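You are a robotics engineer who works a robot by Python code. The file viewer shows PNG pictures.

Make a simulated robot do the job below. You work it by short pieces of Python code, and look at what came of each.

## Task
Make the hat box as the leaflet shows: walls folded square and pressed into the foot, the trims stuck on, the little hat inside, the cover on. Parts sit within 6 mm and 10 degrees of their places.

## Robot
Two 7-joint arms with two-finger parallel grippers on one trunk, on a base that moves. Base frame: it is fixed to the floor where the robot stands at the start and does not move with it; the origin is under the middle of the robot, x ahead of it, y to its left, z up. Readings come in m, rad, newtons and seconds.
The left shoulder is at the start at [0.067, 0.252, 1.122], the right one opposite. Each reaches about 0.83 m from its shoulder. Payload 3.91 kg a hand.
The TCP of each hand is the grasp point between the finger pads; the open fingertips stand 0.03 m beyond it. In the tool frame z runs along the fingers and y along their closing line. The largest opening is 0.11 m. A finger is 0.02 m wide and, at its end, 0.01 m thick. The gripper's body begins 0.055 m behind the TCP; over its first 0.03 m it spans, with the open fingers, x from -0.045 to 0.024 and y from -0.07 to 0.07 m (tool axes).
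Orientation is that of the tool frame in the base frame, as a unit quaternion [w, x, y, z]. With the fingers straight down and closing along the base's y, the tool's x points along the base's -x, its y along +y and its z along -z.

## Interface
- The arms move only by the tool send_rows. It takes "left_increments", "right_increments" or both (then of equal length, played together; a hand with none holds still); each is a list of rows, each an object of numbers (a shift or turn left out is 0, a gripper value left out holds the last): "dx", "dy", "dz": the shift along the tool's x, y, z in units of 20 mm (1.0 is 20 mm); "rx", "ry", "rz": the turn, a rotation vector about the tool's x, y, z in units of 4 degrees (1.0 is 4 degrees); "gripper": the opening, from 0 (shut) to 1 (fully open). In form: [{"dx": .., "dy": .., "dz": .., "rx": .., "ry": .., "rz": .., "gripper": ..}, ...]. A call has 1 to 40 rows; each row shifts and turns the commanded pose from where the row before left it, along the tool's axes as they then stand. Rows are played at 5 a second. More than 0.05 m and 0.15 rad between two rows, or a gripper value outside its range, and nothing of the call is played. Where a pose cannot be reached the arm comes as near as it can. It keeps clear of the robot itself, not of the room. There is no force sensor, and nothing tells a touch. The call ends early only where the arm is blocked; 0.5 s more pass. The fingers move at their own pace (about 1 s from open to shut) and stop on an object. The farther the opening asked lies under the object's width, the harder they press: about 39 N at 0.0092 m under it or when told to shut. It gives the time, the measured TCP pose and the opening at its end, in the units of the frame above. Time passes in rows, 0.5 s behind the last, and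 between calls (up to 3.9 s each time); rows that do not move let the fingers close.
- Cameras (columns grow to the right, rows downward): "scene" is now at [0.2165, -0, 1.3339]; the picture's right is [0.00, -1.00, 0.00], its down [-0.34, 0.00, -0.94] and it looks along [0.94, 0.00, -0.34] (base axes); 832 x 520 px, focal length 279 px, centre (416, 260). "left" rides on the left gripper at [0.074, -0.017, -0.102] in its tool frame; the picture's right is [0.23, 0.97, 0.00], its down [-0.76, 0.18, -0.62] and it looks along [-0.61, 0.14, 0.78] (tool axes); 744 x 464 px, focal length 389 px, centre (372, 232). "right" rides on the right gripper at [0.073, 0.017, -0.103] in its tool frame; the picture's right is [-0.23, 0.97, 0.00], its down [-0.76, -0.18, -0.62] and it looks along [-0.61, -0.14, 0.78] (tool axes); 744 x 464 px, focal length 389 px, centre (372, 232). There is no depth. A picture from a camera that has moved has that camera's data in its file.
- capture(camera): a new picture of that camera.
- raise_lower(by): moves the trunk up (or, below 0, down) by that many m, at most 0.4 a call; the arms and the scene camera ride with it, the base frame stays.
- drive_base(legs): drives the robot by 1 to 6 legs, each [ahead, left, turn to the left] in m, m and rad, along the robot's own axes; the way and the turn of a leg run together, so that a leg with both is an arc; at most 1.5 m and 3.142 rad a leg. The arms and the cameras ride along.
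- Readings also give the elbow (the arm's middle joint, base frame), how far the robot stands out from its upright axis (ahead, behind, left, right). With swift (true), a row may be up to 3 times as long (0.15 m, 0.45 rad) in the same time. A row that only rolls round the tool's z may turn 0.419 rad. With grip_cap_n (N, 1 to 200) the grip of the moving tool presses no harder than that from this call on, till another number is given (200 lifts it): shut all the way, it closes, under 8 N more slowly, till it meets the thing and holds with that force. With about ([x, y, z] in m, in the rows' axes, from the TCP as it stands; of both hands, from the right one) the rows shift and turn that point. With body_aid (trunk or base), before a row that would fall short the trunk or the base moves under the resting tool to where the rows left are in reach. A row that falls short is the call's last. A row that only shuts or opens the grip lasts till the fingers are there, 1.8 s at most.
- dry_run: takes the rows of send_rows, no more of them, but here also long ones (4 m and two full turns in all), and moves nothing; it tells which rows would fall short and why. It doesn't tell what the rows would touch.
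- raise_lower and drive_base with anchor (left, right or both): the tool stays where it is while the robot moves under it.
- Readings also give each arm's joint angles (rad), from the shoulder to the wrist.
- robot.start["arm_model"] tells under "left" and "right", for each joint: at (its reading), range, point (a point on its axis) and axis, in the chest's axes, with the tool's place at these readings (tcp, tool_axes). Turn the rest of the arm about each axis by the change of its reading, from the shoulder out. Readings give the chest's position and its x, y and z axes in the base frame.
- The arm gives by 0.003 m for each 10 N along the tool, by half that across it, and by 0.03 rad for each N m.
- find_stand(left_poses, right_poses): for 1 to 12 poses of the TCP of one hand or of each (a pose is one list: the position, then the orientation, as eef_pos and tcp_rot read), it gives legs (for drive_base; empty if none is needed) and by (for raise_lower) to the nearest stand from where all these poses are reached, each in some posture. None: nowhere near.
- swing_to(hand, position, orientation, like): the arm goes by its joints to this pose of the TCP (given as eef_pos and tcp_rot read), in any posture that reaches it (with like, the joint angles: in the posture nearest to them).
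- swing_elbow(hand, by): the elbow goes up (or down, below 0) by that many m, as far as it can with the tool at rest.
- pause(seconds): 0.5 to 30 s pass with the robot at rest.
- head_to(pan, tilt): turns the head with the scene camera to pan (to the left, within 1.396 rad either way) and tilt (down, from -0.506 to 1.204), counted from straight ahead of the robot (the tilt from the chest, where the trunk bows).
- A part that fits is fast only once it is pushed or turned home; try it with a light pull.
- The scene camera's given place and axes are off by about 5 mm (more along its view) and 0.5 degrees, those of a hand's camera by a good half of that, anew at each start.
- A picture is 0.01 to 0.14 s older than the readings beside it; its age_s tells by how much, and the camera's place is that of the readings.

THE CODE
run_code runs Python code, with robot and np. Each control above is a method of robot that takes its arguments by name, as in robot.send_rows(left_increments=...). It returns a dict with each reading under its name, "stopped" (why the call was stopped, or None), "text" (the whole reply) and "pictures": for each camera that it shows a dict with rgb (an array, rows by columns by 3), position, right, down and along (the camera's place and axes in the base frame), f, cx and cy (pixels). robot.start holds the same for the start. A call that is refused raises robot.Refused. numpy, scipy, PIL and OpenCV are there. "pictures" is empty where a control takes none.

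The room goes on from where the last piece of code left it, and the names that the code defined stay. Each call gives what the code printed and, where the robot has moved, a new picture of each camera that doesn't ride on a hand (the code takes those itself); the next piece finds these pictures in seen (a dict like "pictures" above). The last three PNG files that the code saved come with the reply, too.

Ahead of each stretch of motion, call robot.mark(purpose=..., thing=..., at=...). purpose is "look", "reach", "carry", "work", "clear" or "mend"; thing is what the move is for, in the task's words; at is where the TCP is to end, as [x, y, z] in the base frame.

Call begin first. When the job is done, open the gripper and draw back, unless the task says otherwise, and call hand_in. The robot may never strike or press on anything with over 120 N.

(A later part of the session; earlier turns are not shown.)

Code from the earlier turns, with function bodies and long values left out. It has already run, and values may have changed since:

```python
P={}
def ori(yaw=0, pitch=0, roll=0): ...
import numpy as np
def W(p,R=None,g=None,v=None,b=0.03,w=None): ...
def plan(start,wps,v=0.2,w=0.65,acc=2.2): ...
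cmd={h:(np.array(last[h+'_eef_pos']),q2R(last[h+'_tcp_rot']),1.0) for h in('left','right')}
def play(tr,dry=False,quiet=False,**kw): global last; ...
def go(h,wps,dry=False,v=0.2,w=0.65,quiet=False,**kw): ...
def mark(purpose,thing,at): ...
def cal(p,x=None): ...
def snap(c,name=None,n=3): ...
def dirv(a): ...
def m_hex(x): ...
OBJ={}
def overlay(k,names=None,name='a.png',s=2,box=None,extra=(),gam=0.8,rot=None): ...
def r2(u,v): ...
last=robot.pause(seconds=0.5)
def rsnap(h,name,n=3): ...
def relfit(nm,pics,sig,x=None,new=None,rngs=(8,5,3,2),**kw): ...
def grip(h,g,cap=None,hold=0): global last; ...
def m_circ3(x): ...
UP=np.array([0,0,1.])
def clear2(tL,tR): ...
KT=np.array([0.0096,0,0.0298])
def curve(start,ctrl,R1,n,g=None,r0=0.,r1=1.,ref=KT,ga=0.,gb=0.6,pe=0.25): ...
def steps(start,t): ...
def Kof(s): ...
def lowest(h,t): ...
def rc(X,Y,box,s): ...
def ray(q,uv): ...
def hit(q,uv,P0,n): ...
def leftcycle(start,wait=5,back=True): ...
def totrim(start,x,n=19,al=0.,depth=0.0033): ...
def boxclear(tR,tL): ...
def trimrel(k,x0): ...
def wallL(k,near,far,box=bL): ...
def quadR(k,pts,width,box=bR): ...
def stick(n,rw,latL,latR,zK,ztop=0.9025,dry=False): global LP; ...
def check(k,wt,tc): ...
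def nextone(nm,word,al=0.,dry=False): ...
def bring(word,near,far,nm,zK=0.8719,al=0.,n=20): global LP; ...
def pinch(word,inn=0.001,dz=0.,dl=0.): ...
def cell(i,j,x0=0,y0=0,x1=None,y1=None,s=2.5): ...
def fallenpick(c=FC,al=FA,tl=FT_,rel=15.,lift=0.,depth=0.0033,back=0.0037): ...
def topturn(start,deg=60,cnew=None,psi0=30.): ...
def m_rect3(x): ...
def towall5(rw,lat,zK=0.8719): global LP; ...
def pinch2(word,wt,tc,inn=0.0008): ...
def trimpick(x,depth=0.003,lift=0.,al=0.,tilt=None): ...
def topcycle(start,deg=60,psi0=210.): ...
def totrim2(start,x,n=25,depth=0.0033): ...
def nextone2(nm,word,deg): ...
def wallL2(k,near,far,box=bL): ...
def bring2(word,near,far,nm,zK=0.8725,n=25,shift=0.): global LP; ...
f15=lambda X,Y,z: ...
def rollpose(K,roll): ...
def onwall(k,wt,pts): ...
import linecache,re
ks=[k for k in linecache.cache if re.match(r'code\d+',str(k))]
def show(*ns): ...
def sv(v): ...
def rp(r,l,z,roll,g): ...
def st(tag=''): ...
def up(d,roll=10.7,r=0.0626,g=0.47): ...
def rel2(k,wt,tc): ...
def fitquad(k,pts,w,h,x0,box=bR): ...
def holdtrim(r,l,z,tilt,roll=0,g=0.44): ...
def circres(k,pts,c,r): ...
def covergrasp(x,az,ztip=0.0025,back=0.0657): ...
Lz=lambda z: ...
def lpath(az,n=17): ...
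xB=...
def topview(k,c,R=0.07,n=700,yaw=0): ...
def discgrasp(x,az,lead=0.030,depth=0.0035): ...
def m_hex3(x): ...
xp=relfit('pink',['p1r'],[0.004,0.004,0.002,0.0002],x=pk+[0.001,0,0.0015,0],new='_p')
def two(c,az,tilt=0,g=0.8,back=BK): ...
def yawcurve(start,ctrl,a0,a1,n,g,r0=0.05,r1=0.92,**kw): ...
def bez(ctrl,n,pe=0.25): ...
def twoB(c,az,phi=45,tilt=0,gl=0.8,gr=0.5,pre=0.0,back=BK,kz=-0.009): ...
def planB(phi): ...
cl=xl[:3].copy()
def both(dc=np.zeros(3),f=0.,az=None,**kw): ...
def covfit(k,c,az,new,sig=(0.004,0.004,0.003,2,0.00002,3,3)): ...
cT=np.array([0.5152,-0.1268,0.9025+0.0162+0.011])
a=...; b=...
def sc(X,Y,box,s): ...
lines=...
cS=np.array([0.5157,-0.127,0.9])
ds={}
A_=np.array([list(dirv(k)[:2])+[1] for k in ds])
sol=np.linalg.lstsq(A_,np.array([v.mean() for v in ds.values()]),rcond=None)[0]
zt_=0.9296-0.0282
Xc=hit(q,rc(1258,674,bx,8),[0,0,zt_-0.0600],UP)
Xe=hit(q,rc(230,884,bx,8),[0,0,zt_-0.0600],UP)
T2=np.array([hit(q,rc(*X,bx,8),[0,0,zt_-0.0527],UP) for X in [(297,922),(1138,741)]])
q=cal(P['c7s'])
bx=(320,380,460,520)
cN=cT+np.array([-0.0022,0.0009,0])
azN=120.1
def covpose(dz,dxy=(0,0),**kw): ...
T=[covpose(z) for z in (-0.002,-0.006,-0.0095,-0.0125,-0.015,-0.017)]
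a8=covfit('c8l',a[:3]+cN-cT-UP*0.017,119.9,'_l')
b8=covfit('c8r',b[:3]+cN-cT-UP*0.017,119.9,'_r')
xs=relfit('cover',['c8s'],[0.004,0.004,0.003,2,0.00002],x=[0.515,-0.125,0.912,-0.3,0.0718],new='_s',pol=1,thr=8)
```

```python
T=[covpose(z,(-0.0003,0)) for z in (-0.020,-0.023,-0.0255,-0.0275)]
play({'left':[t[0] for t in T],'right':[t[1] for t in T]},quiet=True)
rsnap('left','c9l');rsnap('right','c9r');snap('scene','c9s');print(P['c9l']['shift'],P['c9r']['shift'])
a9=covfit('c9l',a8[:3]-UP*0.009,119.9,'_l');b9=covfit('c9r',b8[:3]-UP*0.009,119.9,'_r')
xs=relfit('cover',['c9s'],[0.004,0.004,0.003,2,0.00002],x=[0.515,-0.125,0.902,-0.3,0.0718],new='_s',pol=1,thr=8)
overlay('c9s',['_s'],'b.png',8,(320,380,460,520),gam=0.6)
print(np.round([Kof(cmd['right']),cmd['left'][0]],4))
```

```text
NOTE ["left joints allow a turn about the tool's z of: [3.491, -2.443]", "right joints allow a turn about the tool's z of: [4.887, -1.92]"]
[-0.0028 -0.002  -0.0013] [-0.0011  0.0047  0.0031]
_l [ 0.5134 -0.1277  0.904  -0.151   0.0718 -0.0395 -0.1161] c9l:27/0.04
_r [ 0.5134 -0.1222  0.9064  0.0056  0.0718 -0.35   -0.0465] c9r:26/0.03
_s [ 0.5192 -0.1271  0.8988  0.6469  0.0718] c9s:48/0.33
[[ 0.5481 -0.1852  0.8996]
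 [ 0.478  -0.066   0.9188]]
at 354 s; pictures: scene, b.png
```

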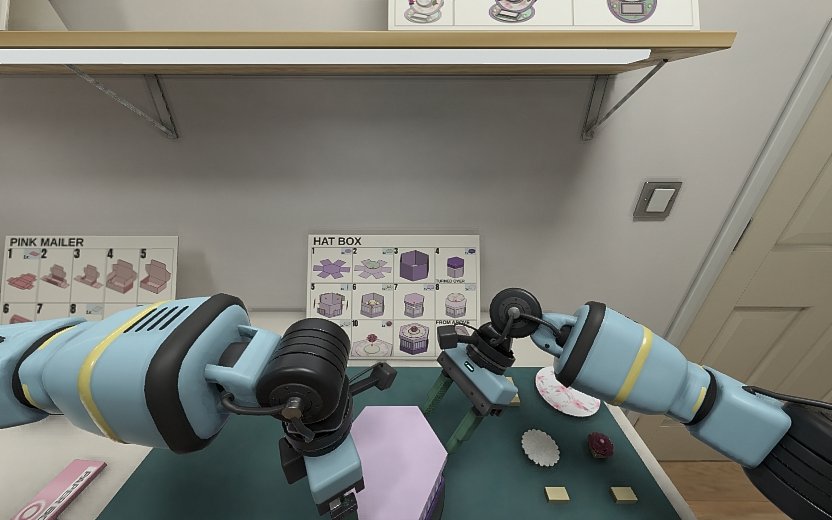

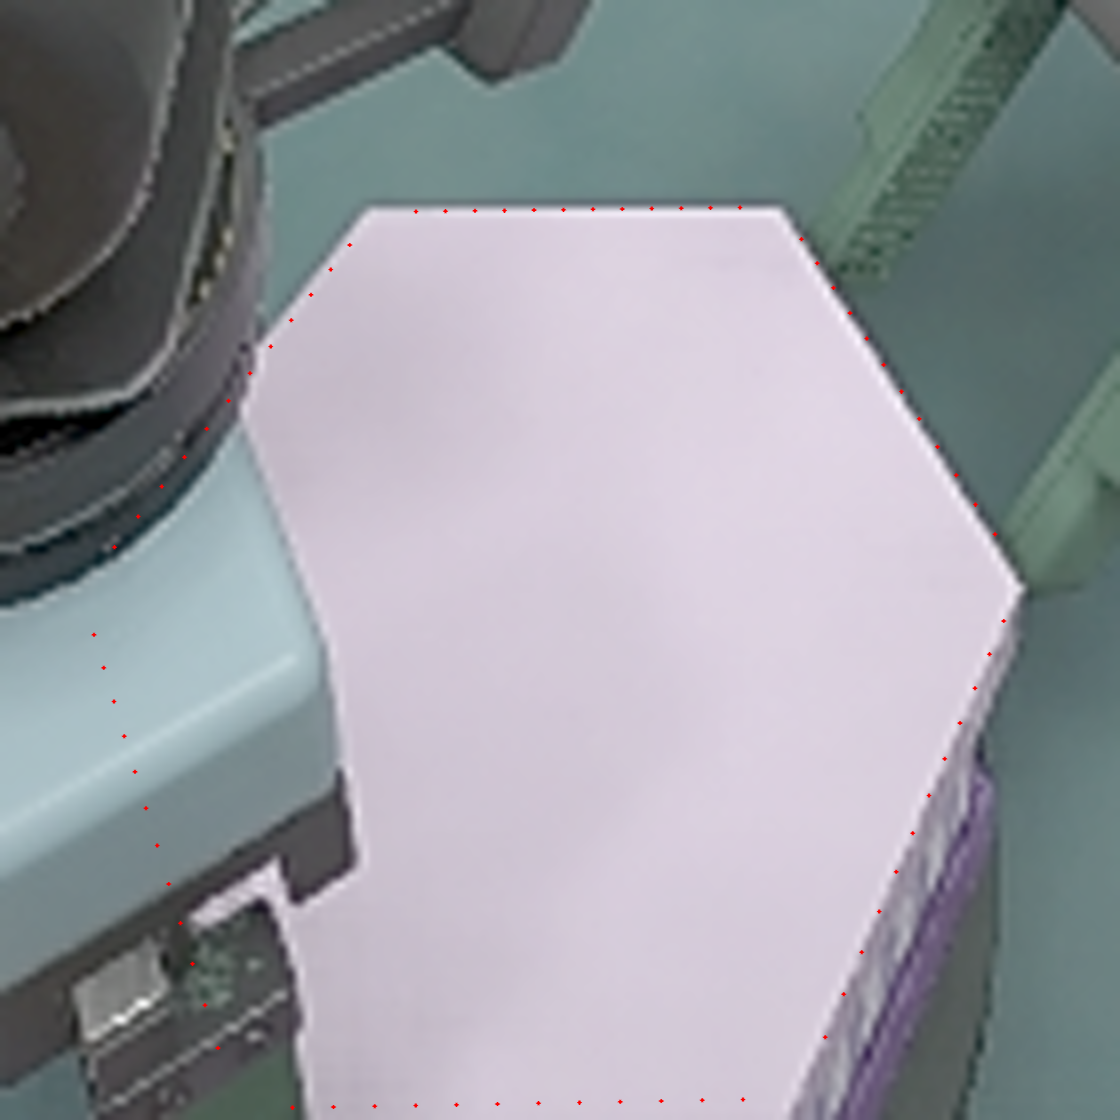

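```python
sL,sR=cmd['left'],cmd['right']
l1,r1_=covpose(-0.0262,(-0.0003,0),gl=0.9,pre=-0.002);l2,r2_=covpose(-0.025,(-0.0003,0),gl=1.0,pre=-0.007)
cC=np.array([0.5138,-0.1268,0.9055]);pP=cC+UP*0.0303
pd,Rd=discgrasp(xp,0,lead=0.030)
K0=Kof(r2_)
tR=[r1_,r2_]+curve(r2_,[K0+dirv(-60)*0.05+UP*0.01,np.array([0.62,-0.33,0.92]),pd+Rd@KT+UP*0.075,pd+Rd@KT+UP*0.04,pd+Rd@KT+UP*0.014],Rd,16,g=1.0,r0=0.0,r1=0.88)
tL=[l1,l2,(l2[0]+UP*0.004,l2[1],1.0)]+curve((l2[0]+UP*0.004,l2[1],1.0),[l2[0]+UP*0.04,l2[0]+UP*0.045,pP+UP*0.03,pP+UP*0.006],ori(120),11,g=0.35,ref=np.zeros(3),ga=0.35,gb=0.8)
print(steps(sL,tL),steps(sR,tR),clear2(tL,tR),lowest('left',tL),lowest('right',tR))
r=play({'left':tL,'right':tR},dry=True)
if 'every row is in reach' in r['text'] and clear2(tL,tR).min()>=20:
    mark('clear','the cover (right hand goes on to the floral disc)',tR[-1][0])
    play({'left':tL,'right':tR},grip_cap_n=200,quiet=True)
    rsnap('left','c10l');a10=covfit('c10l',cC,120,'_l');print(P['c10l']['shift'])
    pP=np.array([a10[0],a10[1],a10[2]+0.0303])
    mark('work','the cover: press it home',pP-UP*0.006)
    play({'left':[(pP+UP*z,ori(120),0.35) for z in (0.002,-0.001,-0.0035,-0.006,-0.006,-0.006)]},quiet=True)
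    rsnap('left','c11l');a11=covfit('c11l',a10[:3]-UP*0.006,120,'_l');print(P['c11l']['shift'],'top (measured frame)',a10[2]-P['c10l']['shift'][2],a11[2]-P['c11l']['shift'][2])
    rsnap('right','p2r');xp=relfit('pink',['p2r'],[0.004,0.004,0.002,0.0002],x=xp,new='_p')
    overlay('c11l',['_l'],'a.png',2);overlay('p2r',['_p'],'b.png',2)
```

```text
(np.float64(0.0141), 0.0) (np.float64(0.0339), 0.098) [ 30  35  36  39  48  65  84 102 118 134 150 166 183 197 206 209 210 210] [0.89  0.891 0.895 0.9   0.909 0.919 0.926 0.93  0.931 0.93  0.927 0.921 0.915 0.912] [0.889 0.89  0.891 0.892 0.895 0.896 0.897 0.895 0.892 0.887 0.881 0.873 0.865 0.856 0.848 0.841 0.835 0.833]
18 rows; dry: every row is in reach
NOTE ["left joints allow a turn about the tool's z of: [3.316, -2.618]", "right joints allow a turn about the tool's z of: [5.585, -0.349]"]
_l [ 0.5129 -0.1269  0.9068  0.0738  0.0718  0.0426  0.1047] c10l:41/0.03
[-0.0038  0.0005  0.0019]
NOTE ["left joints allow a turn about the tool's z of: [3.316, -2.618]"]
_l [ 0.5129 -0.1271  0.9008  0.0672  0.0718  0.0487  0.1965] c11l:32/0.03
[-0.0032 -0.0009 -0.0047] top (measured frame) 0.9049332181479909 0.9055272257847417
_p [ 0.6849 -0.4753  0.8224  0.0603] p2r:43/0.16
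at 359 s; pictures: scene, a.png, b.png
```

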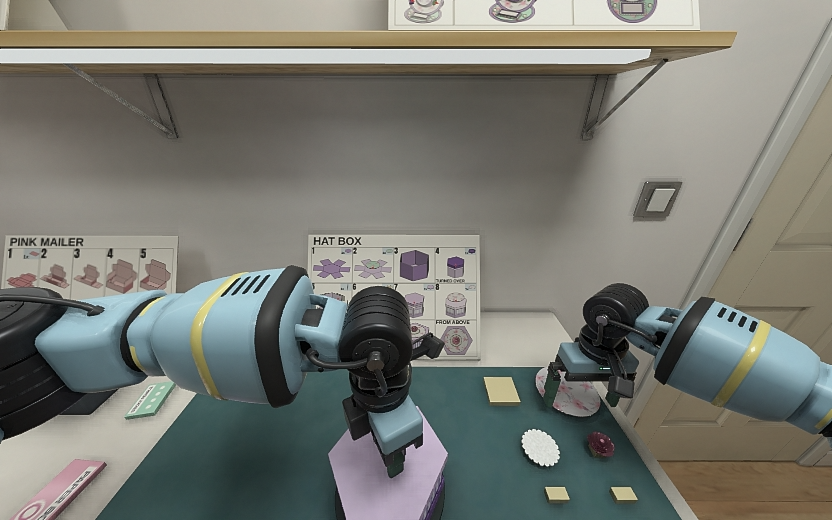

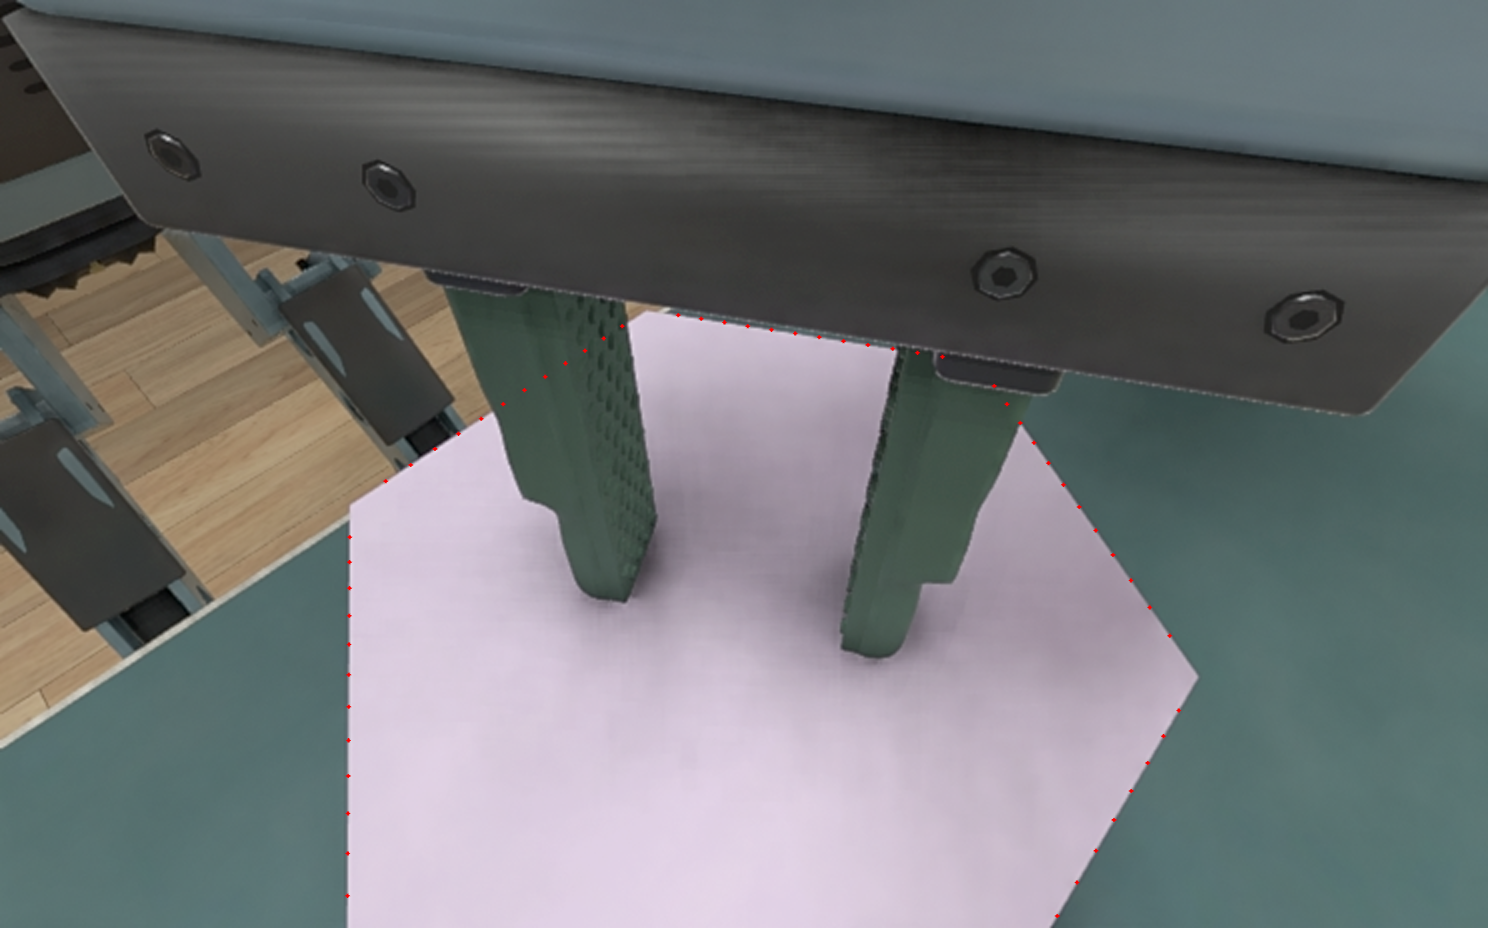

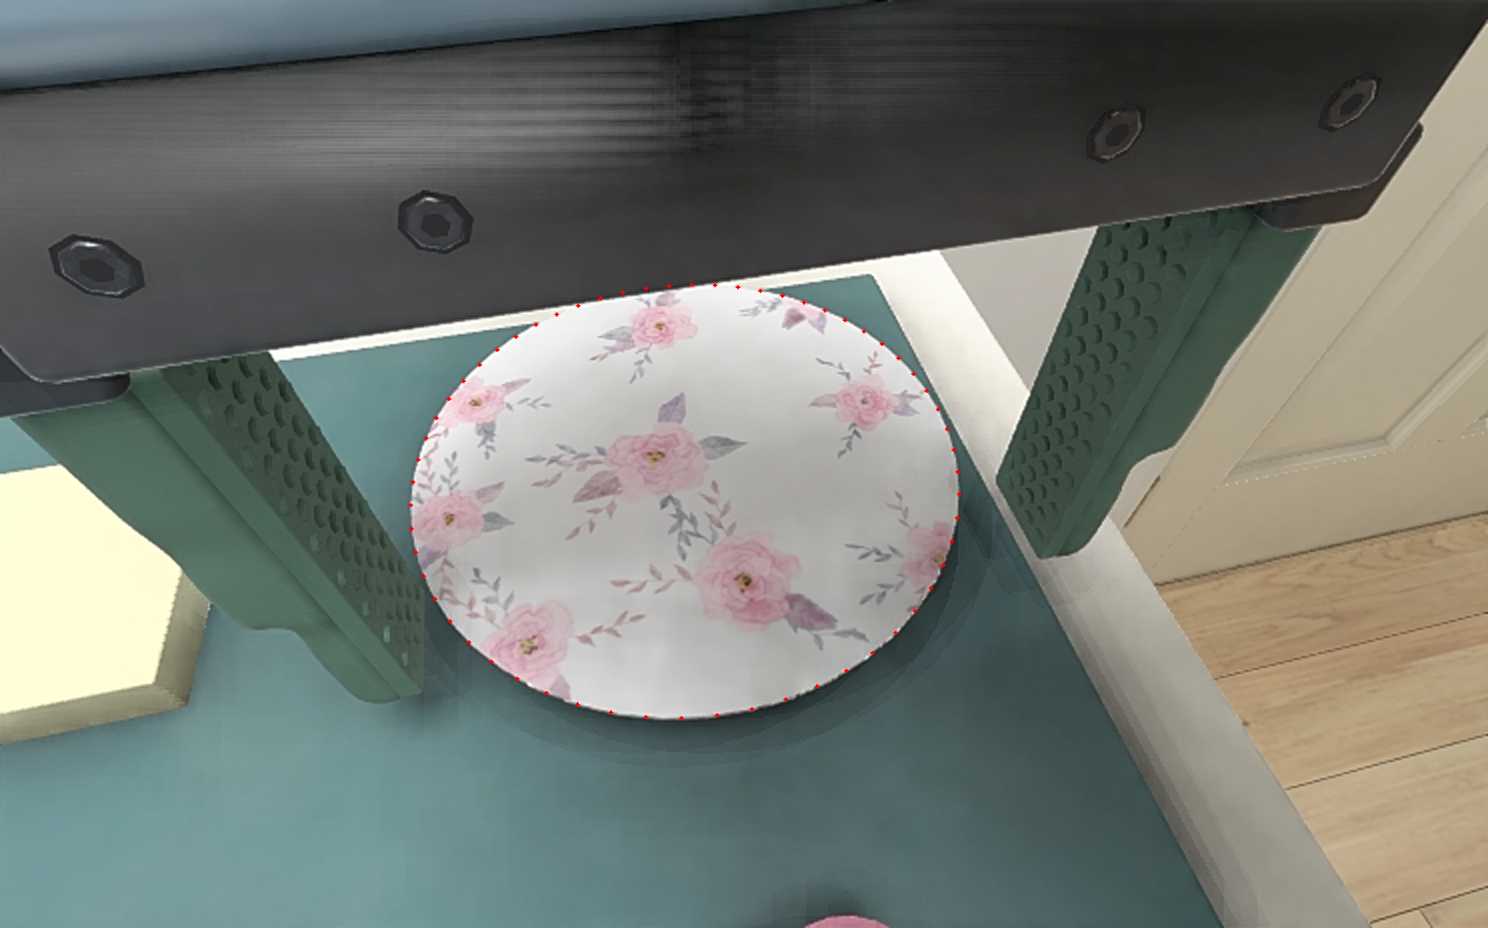

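```python
sL=cmd['left'];LW=np.array([0.47,0.13,0.975])
tL=curve(sL,[sL[0]+UP*0.05,LW+np.array([0.02,-0.12,0.0]),LW],ori(100),12,g=0.35,ref=np.zeros(3),r0=0.2)
p0,Rd=discgrasp(xp,0,lead=0.0305);p1,_=discgrasp(xp,0,lead=0.0228)
tR=plan(cmd['right'],[W(p0+UP*0.006,b=0.002),W(p0,v=0.03)],0.05,0.5)
tR+=[(p0+(p1-p0)*s,Rd,1.0) for s in (0.25,0.5,0.7,0.85,1,1)]
mark('reach','the floral disc (left hand draws back)',p1)
play({'left':tL,'right':tR},quiet=True);print('open',last['right_grip_width'])
rsnap('right','p3r');x3=relfit('pink',['p3r'],[0.004,0.004,0.002,0.00002],x=xp,new='_p');print('rel',np.round((x3[:3]-p1)*1000,1))
play({'right':[(p1,Rd,0.95)]*3},grip_cap_n=6,quiet=True);print('grip',last['right_grip_width'])
rsnap('right','p4r');x4=relfit('pink',['p4r'],[0.004,0.004,0.002,0.00002],x=x3,new='_p');print('rel',np.round((x4[:3]-p1)*1000,1))
overlay('p4r',['_p'],'b.png',2)
```

```text
NOTE ["left joints allow a turn about the tool's z of: [2.618, -3.316]", "right joints allow a turn about the tool's z of: [5.585, -0.349]"]
open 0.1102
_p [ 0.6871 -0.4758  0.8223  0.0603] p3r:37/0.11
rel [ 34.6  -0.5 -26.9]
NOTE ["right joints allow a turn about the tool's z of: [5.585, -0.349]"]
grip 0.1038
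_p [ 0.6967 -0.476   0.8224  0.0602] p4r:33/0.18
rel [ 44.3  -0.7 -26.8]
at 363 s; pictures: scene, b.png
```

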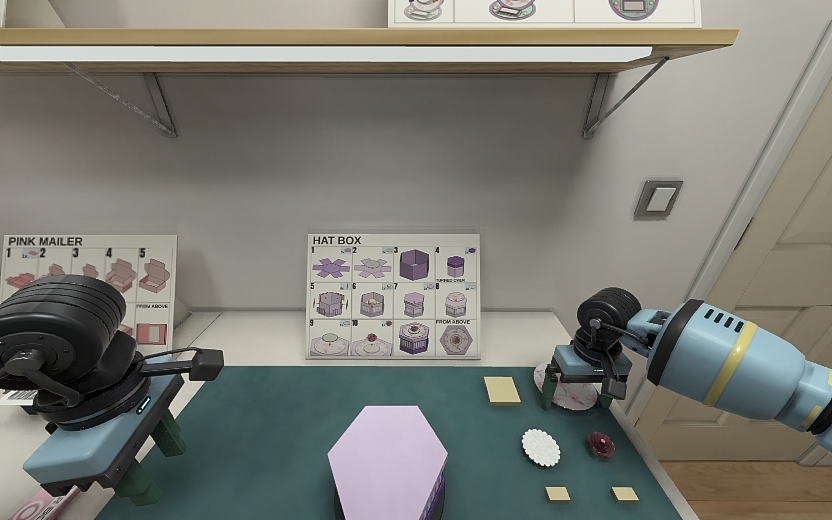

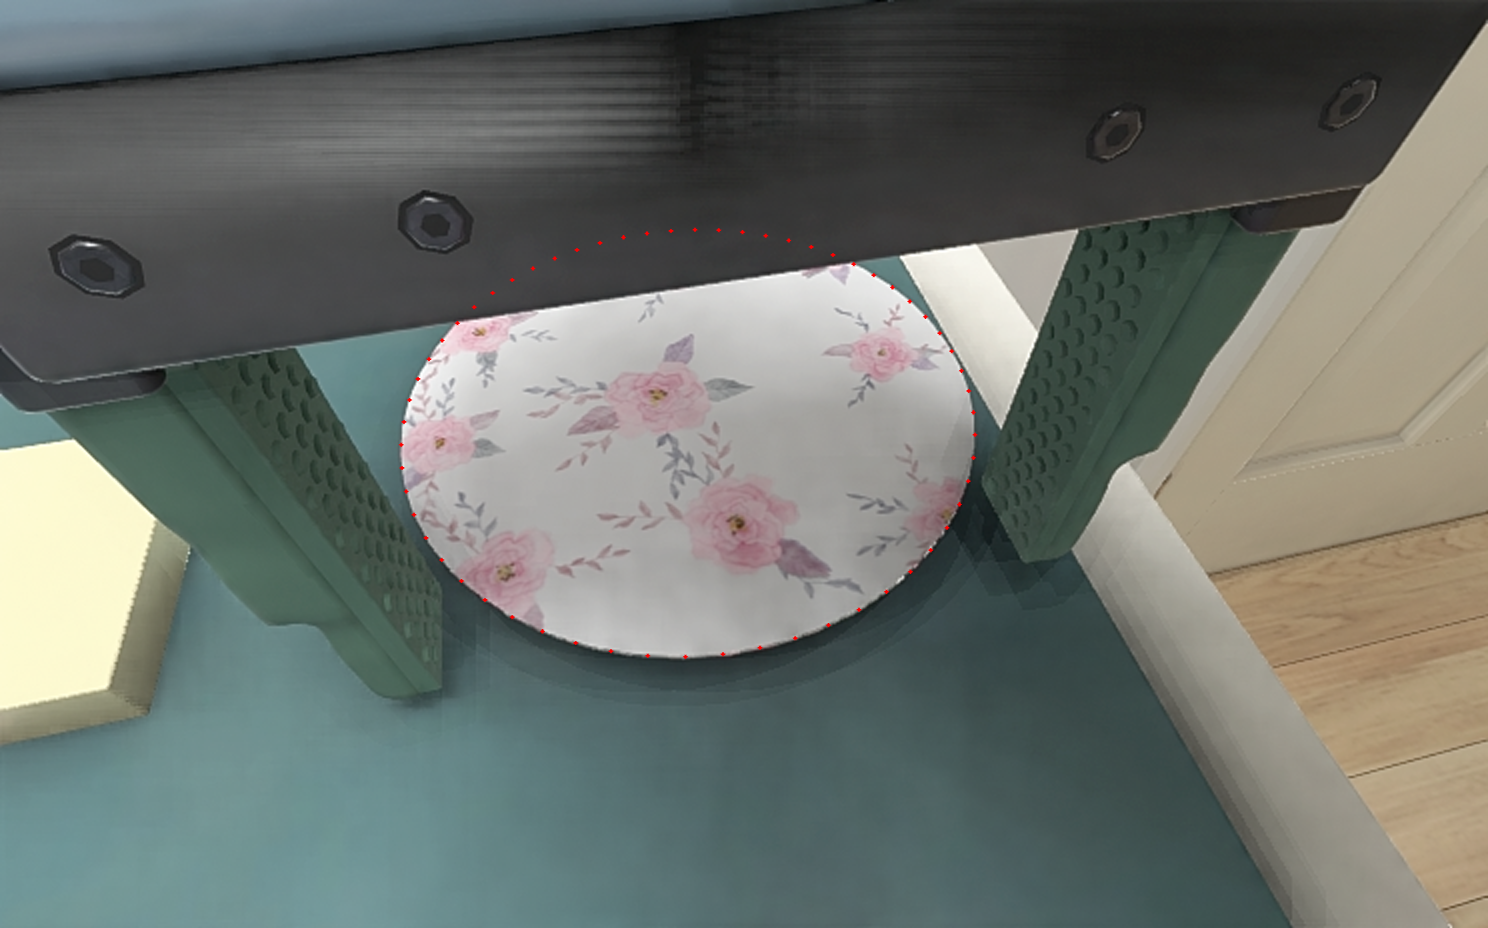

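```python
snap('scene','p4s');sh=P['p4r']['shift'];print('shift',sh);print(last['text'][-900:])
q=cal(P['p4r']);zm=0.8088+0.0017
print('mat edge',np.round([hit(q,r2(*X),[0,0,zm],UP) for X in [(902,258),(1075,555),(1288,925)]],4))
for dz_ in (0.002,0.004): print('table edge',np.round([hit(q,r2(*X),[0,0,zm-dz_],UP) for X in [(975,247),(1140,478),(1445,925)]],4))
q2=cal(P['p2r']);print('far corner of mat',np.round(hit(q2,r2(872,274),[0,0,zm],UP),4))
print('green block',np.round([hit(q,r2(*X),[0,0,0.8212],UP) for X in [(72,440),(158,525),(108,688)]],4),np.round(hit(q,r2(148,713),[0,0,zm],UP),4))
qs=cal(P['p4s']);print('green block (scene)',np.round([hit(qs,np.array(X),[0,0,0.8195],UP) for X in [(483.8,376.7),(511.5,376.7),(520.3,401.5),(489.2,401.5)]],4))
for k in ks:
    m=re.search(r'^def cloud\(.*?(?=^\S)',''.join(linecache.cache[k][2])+'\nX',re.S|re.M)
    if m: srcc=m.group(0)
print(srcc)
overlay('p4s',[],'a.png',6,(470,340,700,480),gam=0.7);overlay('f1l',[],'b.png',4,(0,120,340,330),gam=0.7)
```

```text
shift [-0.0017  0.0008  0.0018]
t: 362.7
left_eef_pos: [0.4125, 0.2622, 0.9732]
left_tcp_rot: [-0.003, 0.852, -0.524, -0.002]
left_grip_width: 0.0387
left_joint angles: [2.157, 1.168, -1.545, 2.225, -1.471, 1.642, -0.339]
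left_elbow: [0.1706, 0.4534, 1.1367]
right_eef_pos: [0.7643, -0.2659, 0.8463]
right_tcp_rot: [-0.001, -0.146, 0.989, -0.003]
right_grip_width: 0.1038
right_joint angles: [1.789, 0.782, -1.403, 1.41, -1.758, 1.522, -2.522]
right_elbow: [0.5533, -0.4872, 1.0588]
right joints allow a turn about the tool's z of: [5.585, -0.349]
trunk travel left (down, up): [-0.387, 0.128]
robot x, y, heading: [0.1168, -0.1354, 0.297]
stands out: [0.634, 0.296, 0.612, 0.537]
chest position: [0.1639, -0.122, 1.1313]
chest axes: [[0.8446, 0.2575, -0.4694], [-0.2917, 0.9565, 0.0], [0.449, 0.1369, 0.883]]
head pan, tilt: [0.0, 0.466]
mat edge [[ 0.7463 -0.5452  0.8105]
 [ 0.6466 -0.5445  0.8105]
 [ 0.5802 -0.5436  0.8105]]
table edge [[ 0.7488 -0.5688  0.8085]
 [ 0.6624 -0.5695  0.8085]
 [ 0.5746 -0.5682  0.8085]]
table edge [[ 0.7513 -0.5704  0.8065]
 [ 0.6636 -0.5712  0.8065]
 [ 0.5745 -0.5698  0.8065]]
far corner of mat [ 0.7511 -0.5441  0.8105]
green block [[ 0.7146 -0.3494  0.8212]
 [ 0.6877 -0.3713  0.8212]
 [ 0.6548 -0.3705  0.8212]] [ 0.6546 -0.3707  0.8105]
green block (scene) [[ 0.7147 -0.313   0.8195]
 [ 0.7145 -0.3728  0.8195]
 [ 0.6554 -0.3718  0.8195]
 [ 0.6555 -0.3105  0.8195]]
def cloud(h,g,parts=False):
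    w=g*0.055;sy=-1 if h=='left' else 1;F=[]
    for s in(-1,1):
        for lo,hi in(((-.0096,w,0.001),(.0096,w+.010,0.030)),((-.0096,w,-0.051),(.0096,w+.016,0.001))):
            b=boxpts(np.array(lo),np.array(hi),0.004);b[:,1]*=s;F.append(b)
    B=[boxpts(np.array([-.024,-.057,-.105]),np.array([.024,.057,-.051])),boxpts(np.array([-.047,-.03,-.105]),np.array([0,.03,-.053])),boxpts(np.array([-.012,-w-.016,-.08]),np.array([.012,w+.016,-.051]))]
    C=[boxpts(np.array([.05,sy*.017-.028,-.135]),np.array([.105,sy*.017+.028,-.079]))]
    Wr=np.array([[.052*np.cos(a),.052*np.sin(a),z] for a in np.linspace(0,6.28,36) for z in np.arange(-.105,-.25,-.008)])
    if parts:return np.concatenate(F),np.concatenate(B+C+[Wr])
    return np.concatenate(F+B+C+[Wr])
at 363 s; pictures: a.png, b.png
```

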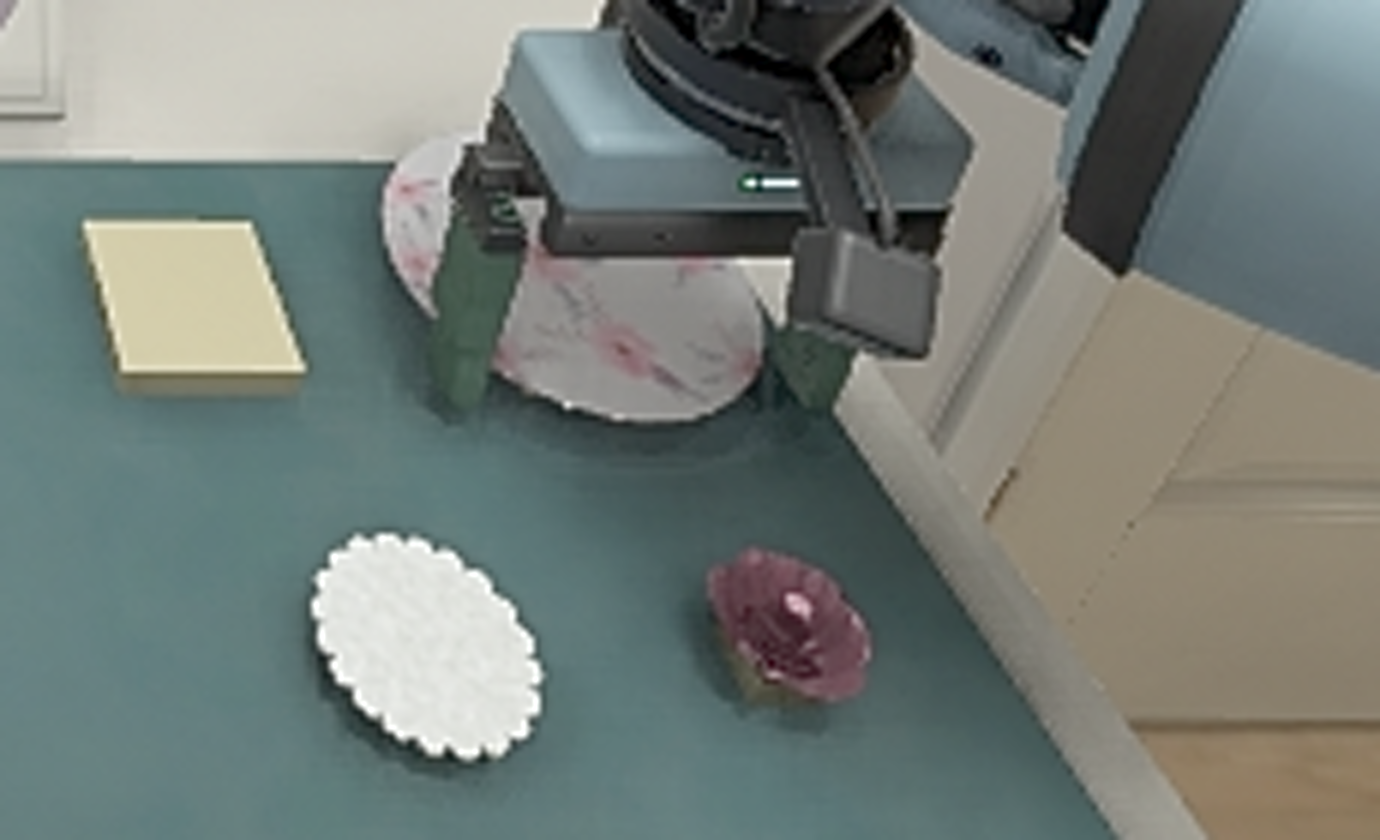

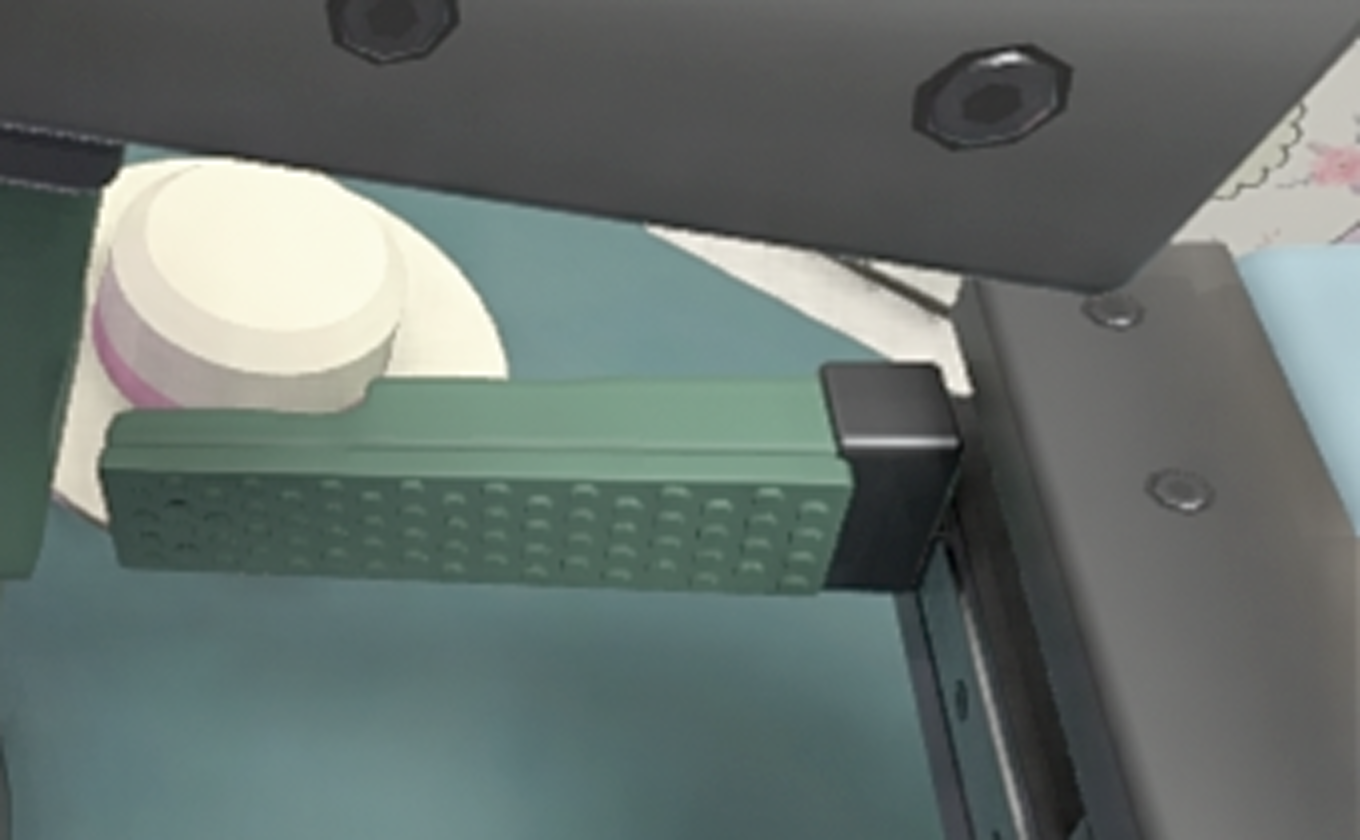

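```python
import inspect
print(cmd['right'][0], cmd['right'][2]); print(cmd['left'][0], cmd['left'][2])
print([k for k in last.keys()])
s=robot.capture(camera='scene')
from PIL import Image
Image.fromarray(s['pictures']['scene']['rgb']).resize((1456,910),Image.LANCZOS).save('s.png')
r=robot.capture(camera='right')
Image.fromarray(r['pictures']['right']['rgb'][::-1,::-1]).resize((1488,928),Image.LANCZOS).save('r.png')
print(r['text'])
```

```text
[ 0.6525 -0.4753  0.8492] 0.95
[0.47  0.13  0.975] 0.35
['stopped', 'text', 't', 'left_eef_pos', 'left_tcp_rot', 'left_grip_width', 'left_joint angles', 'left_elbow', 'right_eef_pos', 'right_tcp_rot', 'right_grip_width', 'right_joint angles', 'right_elbow', "right joints allow a turn about the tool's z of", 'trunk travel left (down, up)', 'robot x, y, heading', 'stands out', 'chest position', 'chest axes', 'head pan, tilt', 'pictures']
taken
at 363 s; pictures: s.png, r.png
```

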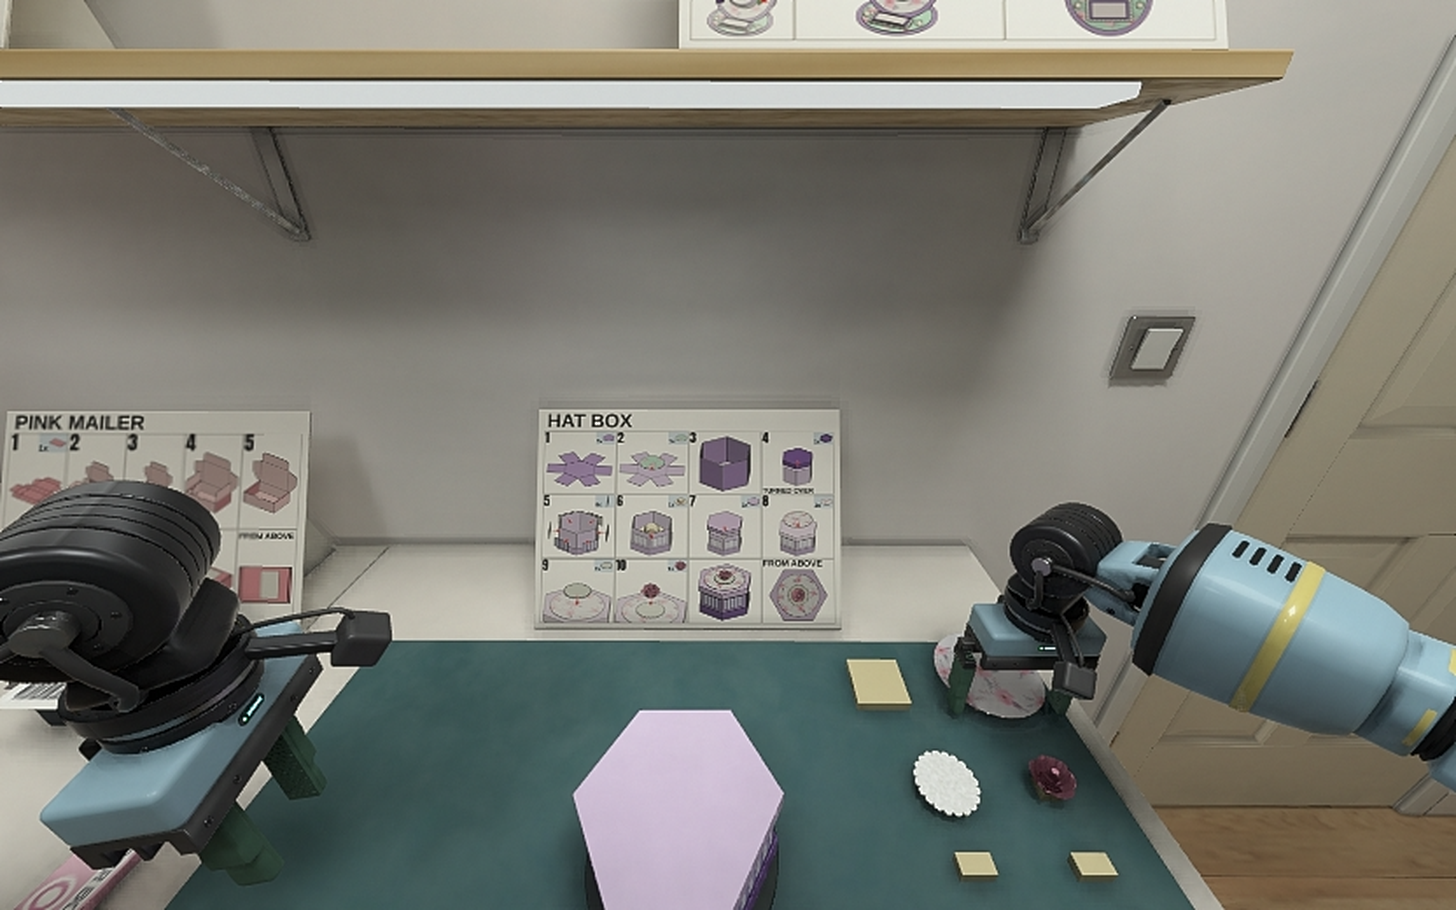

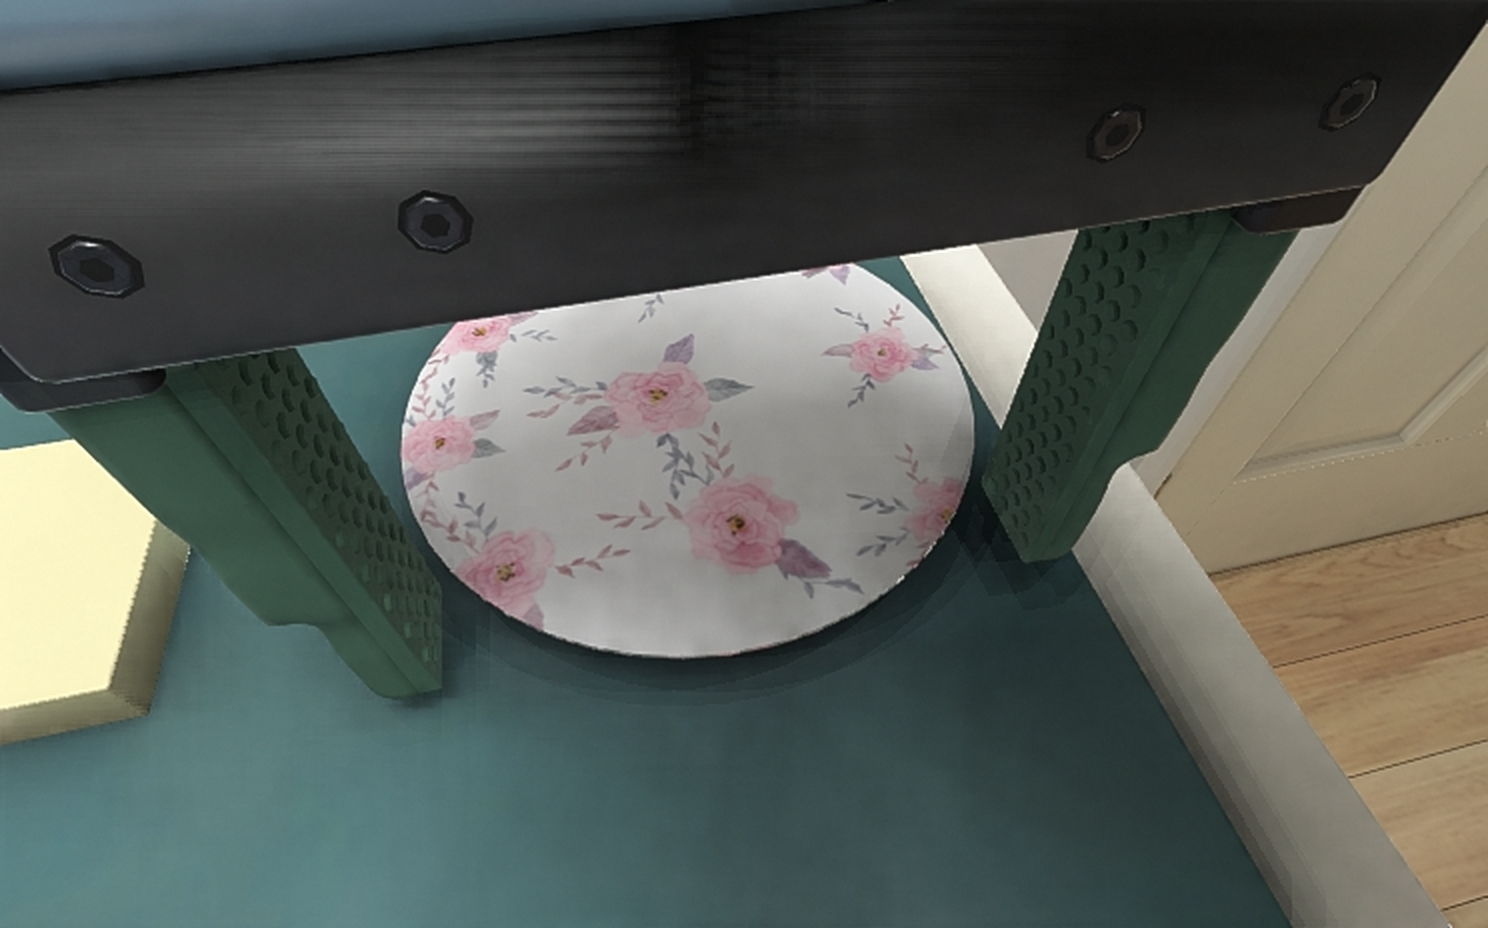

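```python
import linecache
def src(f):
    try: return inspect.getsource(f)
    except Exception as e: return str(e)
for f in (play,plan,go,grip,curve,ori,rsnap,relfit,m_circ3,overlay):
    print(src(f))
print(OBJ['pink'],OBJ['doily'])
```

```text
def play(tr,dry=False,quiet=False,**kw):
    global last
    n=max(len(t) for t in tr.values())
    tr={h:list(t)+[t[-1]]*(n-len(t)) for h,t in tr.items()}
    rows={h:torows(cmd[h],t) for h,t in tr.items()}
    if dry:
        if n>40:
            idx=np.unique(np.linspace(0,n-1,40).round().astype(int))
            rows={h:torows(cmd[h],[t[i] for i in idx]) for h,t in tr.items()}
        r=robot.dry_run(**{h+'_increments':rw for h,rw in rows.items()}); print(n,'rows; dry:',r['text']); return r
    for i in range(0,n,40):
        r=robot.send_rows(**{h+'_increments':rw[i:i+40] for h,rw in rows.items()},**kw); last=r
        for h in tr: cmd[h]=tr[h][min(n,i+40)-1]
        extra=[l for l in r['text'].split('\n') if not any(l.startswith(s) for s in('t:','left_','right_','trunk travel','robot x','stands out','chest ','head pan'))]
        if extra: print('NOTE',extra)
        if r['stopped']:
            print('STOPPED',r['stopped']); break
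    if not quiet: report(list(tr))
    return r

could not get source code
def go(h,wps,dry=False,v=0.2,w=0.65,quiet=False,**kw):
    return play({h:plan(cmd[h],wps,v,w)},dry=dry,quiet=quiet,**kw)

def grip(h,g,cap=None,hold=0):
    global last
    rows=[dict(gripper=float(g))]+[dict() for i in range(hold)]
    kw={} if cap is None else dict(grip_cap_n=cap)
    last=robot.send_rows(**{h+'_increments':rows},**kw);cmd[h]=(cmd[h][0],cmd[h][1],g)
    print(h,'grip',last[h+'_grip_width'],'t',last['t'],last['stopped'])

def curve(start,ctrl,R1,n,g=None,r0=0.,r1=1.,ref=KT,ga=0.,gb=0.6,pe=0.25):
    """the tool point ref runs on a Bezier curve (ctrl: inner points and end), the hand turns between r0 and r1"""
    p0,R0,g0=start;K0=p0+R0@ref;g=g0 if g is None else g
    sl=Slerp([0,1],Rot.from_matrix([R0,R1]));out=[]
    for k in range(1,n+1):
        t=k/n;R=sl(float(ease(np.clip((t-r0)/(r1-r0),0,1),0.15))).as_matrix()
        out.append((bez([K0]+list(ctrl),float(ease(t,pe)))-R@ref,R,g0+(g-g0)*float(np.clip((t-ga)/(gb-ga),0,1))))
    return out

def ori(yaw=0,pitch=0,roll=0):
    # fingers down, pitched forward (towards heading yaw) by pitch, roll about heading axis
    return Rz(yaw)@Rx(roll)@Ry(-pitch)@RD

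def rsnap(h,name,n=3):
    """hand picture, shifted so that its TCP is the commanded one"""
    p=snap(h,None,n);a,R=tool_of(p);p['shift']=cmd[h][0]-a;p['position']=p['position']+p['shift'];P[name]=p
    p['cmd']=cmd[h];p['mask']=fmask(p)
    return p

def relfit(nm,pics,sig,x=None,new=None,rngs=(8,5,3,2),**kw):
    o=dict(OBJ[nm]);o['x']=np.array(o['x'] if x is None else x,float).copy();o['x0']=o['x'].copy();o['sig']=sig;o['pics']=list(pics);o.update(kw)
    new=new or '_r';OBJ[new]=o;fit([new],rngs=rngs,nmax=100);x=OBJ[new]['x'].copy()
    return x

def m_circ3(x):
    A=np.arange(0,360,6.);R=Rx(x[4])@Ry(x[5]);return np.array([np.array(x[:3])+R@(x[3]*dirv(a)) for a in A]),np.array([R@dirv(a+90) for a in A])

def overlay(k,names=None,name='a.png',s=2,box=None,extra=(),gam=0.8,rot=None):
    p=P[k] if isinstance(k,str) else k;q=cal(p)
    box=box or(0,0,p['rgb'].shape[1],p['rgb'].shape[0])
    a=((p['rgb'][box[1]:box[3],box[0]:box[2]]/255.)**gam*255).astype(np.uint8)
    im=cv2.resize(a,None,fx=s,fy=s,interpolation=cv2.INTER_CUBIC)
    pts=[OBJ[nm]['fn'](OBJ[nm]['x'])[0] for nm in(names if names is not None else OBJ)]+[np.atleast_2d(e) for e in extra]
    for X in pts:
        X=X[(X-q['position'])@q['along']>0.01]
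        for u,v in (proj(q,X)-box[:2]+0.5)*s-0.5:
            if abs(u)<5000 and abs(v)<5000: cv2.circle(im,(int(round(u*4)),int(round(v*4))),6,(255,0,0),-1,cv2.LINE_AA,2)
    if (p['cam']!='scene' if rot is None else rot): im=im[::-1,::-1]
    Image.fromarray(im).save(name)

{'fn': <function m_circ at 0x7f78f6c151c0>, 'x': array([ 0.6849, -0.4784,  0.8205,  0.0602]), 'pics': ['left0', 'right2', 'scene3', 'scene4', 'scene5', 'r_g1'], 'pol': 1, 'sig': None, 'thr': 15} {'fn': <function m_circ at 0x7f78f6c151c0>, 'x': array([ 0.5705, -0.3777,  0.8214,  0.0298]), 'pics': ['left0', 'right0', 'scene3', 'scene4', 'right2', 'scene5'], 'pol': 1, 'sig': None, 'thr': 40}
at 363 s; pictures: none, as the robot has not moved
```

```python
Rg=ori(-30,0,75);print(Rg.round(3))
Cd=np.array([0.7235,-0.487,0.8224])
rim=Cd+0.0602*dirv(-124)
tip=rim+0.015*dirv(60);tip[2]=0.8105+0.0015+0.0097
gop=0.040
def lowpose(tip,R,gop): return tip-R@np.array([0,-gop/2,0.0303])
pg=lowpose(tip,Rg,gop);print(pg)
pp=cmd['right'][0]+np.array([0.0305,-0.011,0])
t0=plan(cmd['right'],[W(pp)],v=0.04)
pre=pg-0.035*dirv(60)+0.004*UP
t1=plan(t0[-1],[W(pp+np.array([-0.02,-0.01,0.04])),W(pre+0.03*UP-0.01*dirv(60),Rg,gop/0.11),W(pre),W(pg)])
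Rp=ori(-30,0,83)
pl=np.array([0.515,-0.127,0.9065+0.018])-(0.0602-0.015+0.0303)*dirv(60)
t2=plan(t1[-1],[W(pg+0.13*UP),W(pl+0.03*UP,Rp),W(pl)])
r=play({'right':t0+t1},dry=True)
r=play({'right':t0+t1+t2},dry=True)
print(last['right_joint angles'],[ (j['range']) for j in robot.start['arm_model']['right']['joints']] if 'joints' in robot.start['arm_model']['right'] else robot.start['arm_model']['right'])
```

```text
[[-0.866  0.129  0.483]
 [ 0.5    0.224  0.837]
 [ 0.     0.966 -0.259]]
[ 0.6853 -0.5448  0.8489]
22 rows; dry: every row is in reach
39 rows; dry: every row is in reach
[1.789, 0.782, -1.403, 1.41, -1.758, 1.522, -2.522] {'at': [2.24868, 0.49532, -0.86219, 2.2876, -0.86499, 2.00992, -1.12417], 'range': [[-1.15192, 2.96706], [-0.40143, 2.56563], [-2.56563, 2.56563], [0.03491, 2.51327], [-2.86234, 2.86234], [-2.00713, 2.00713], [-3.00197, 3.00197]], 'point': [[0.02, -0.182, 0.0], [0.02, -0.252, 0.0], [0.0884, -0.2995, 0.0551], [0.2443, -0.3902, 0.2056], [0.2036, -0.3075, 0.2513], [0.0896, -0.1371, 0.291], [0.1155, -0.1371, 0.2425]], 'axis': [[0.0, -1.0, 0.0], [0.6271, 0.0, -0.7789], [0.6853, -0.4754, 0.5517], [-0.7171, -0.5725, 0.3975], [-0.5459, 0.8159, 0.1903], [-0.7949, -0.4326, -0.4254], [0.4718, 0.0002, -0.8817]], 'slides': [False, False, False, False, False, False, False], 'tcp': [0.1792, -0.137, 0.1235], 'tool_axes': [[-0.8817, -0.0007, -0.4718], [-0.0008, 1.0, -0.0002], [0.4718, 0.0002, -0.8817]]}
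at 363 s; pictures: scene
```

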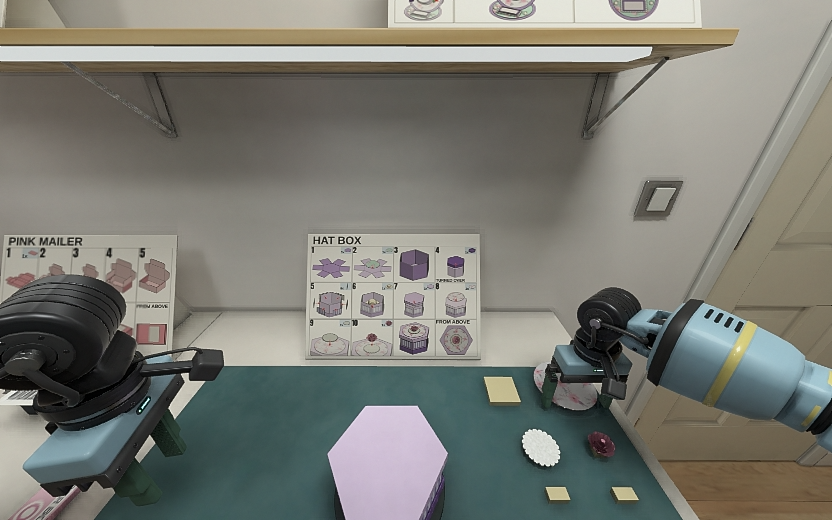

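```python
mark('work','floral disc: slide it on its block to raise the near rim',pp)
r=play({'right':t0})
p=rsnap('right','r_n1');print(p['shift'])
OBJ['pink3']=dict(OBJ['pink']);OBJ['pink3']['fn']=m_circ3;OBJ['pink3']['x']=np.array([0.7235,-0.487,0.8212,0.0602,0,12.])
OBJ['pink0']=dict(OBJ['pink']);OBJ['pink0']['x']=np.array([0.7235,-0.487,0.8224,0.0602])
overlay('r_n1',['pink3'],'r.png')
snap('scene','s_n1');overlay('s_n1',['pink3'],'s.png',s=8,box=(500,330,660,450))
```

```text
NOTE ["right joints allow a turn about the tool's z of: [5.76, -0.349]"]
right p [ 0.6822 -0.4889  0.8482] err mm [-0.8 -2.6 -1. ] rot err deg [-0.19  0.26 -0.2 ] grip 0.1038 
   q [1.808, 0.712, -1.398, 1.23, -1.754, 1.518, -2.632] elbow [0.5626, -0.4685, 1.0589]
t 364.4 stopped None chest [0.1639, -0.122, 1.1313] [0.8446, 0.2575, -0.4695]
[0.0001 0.0017 0.0014]
at 364 s; pictures: scene, r.png, s.png
```

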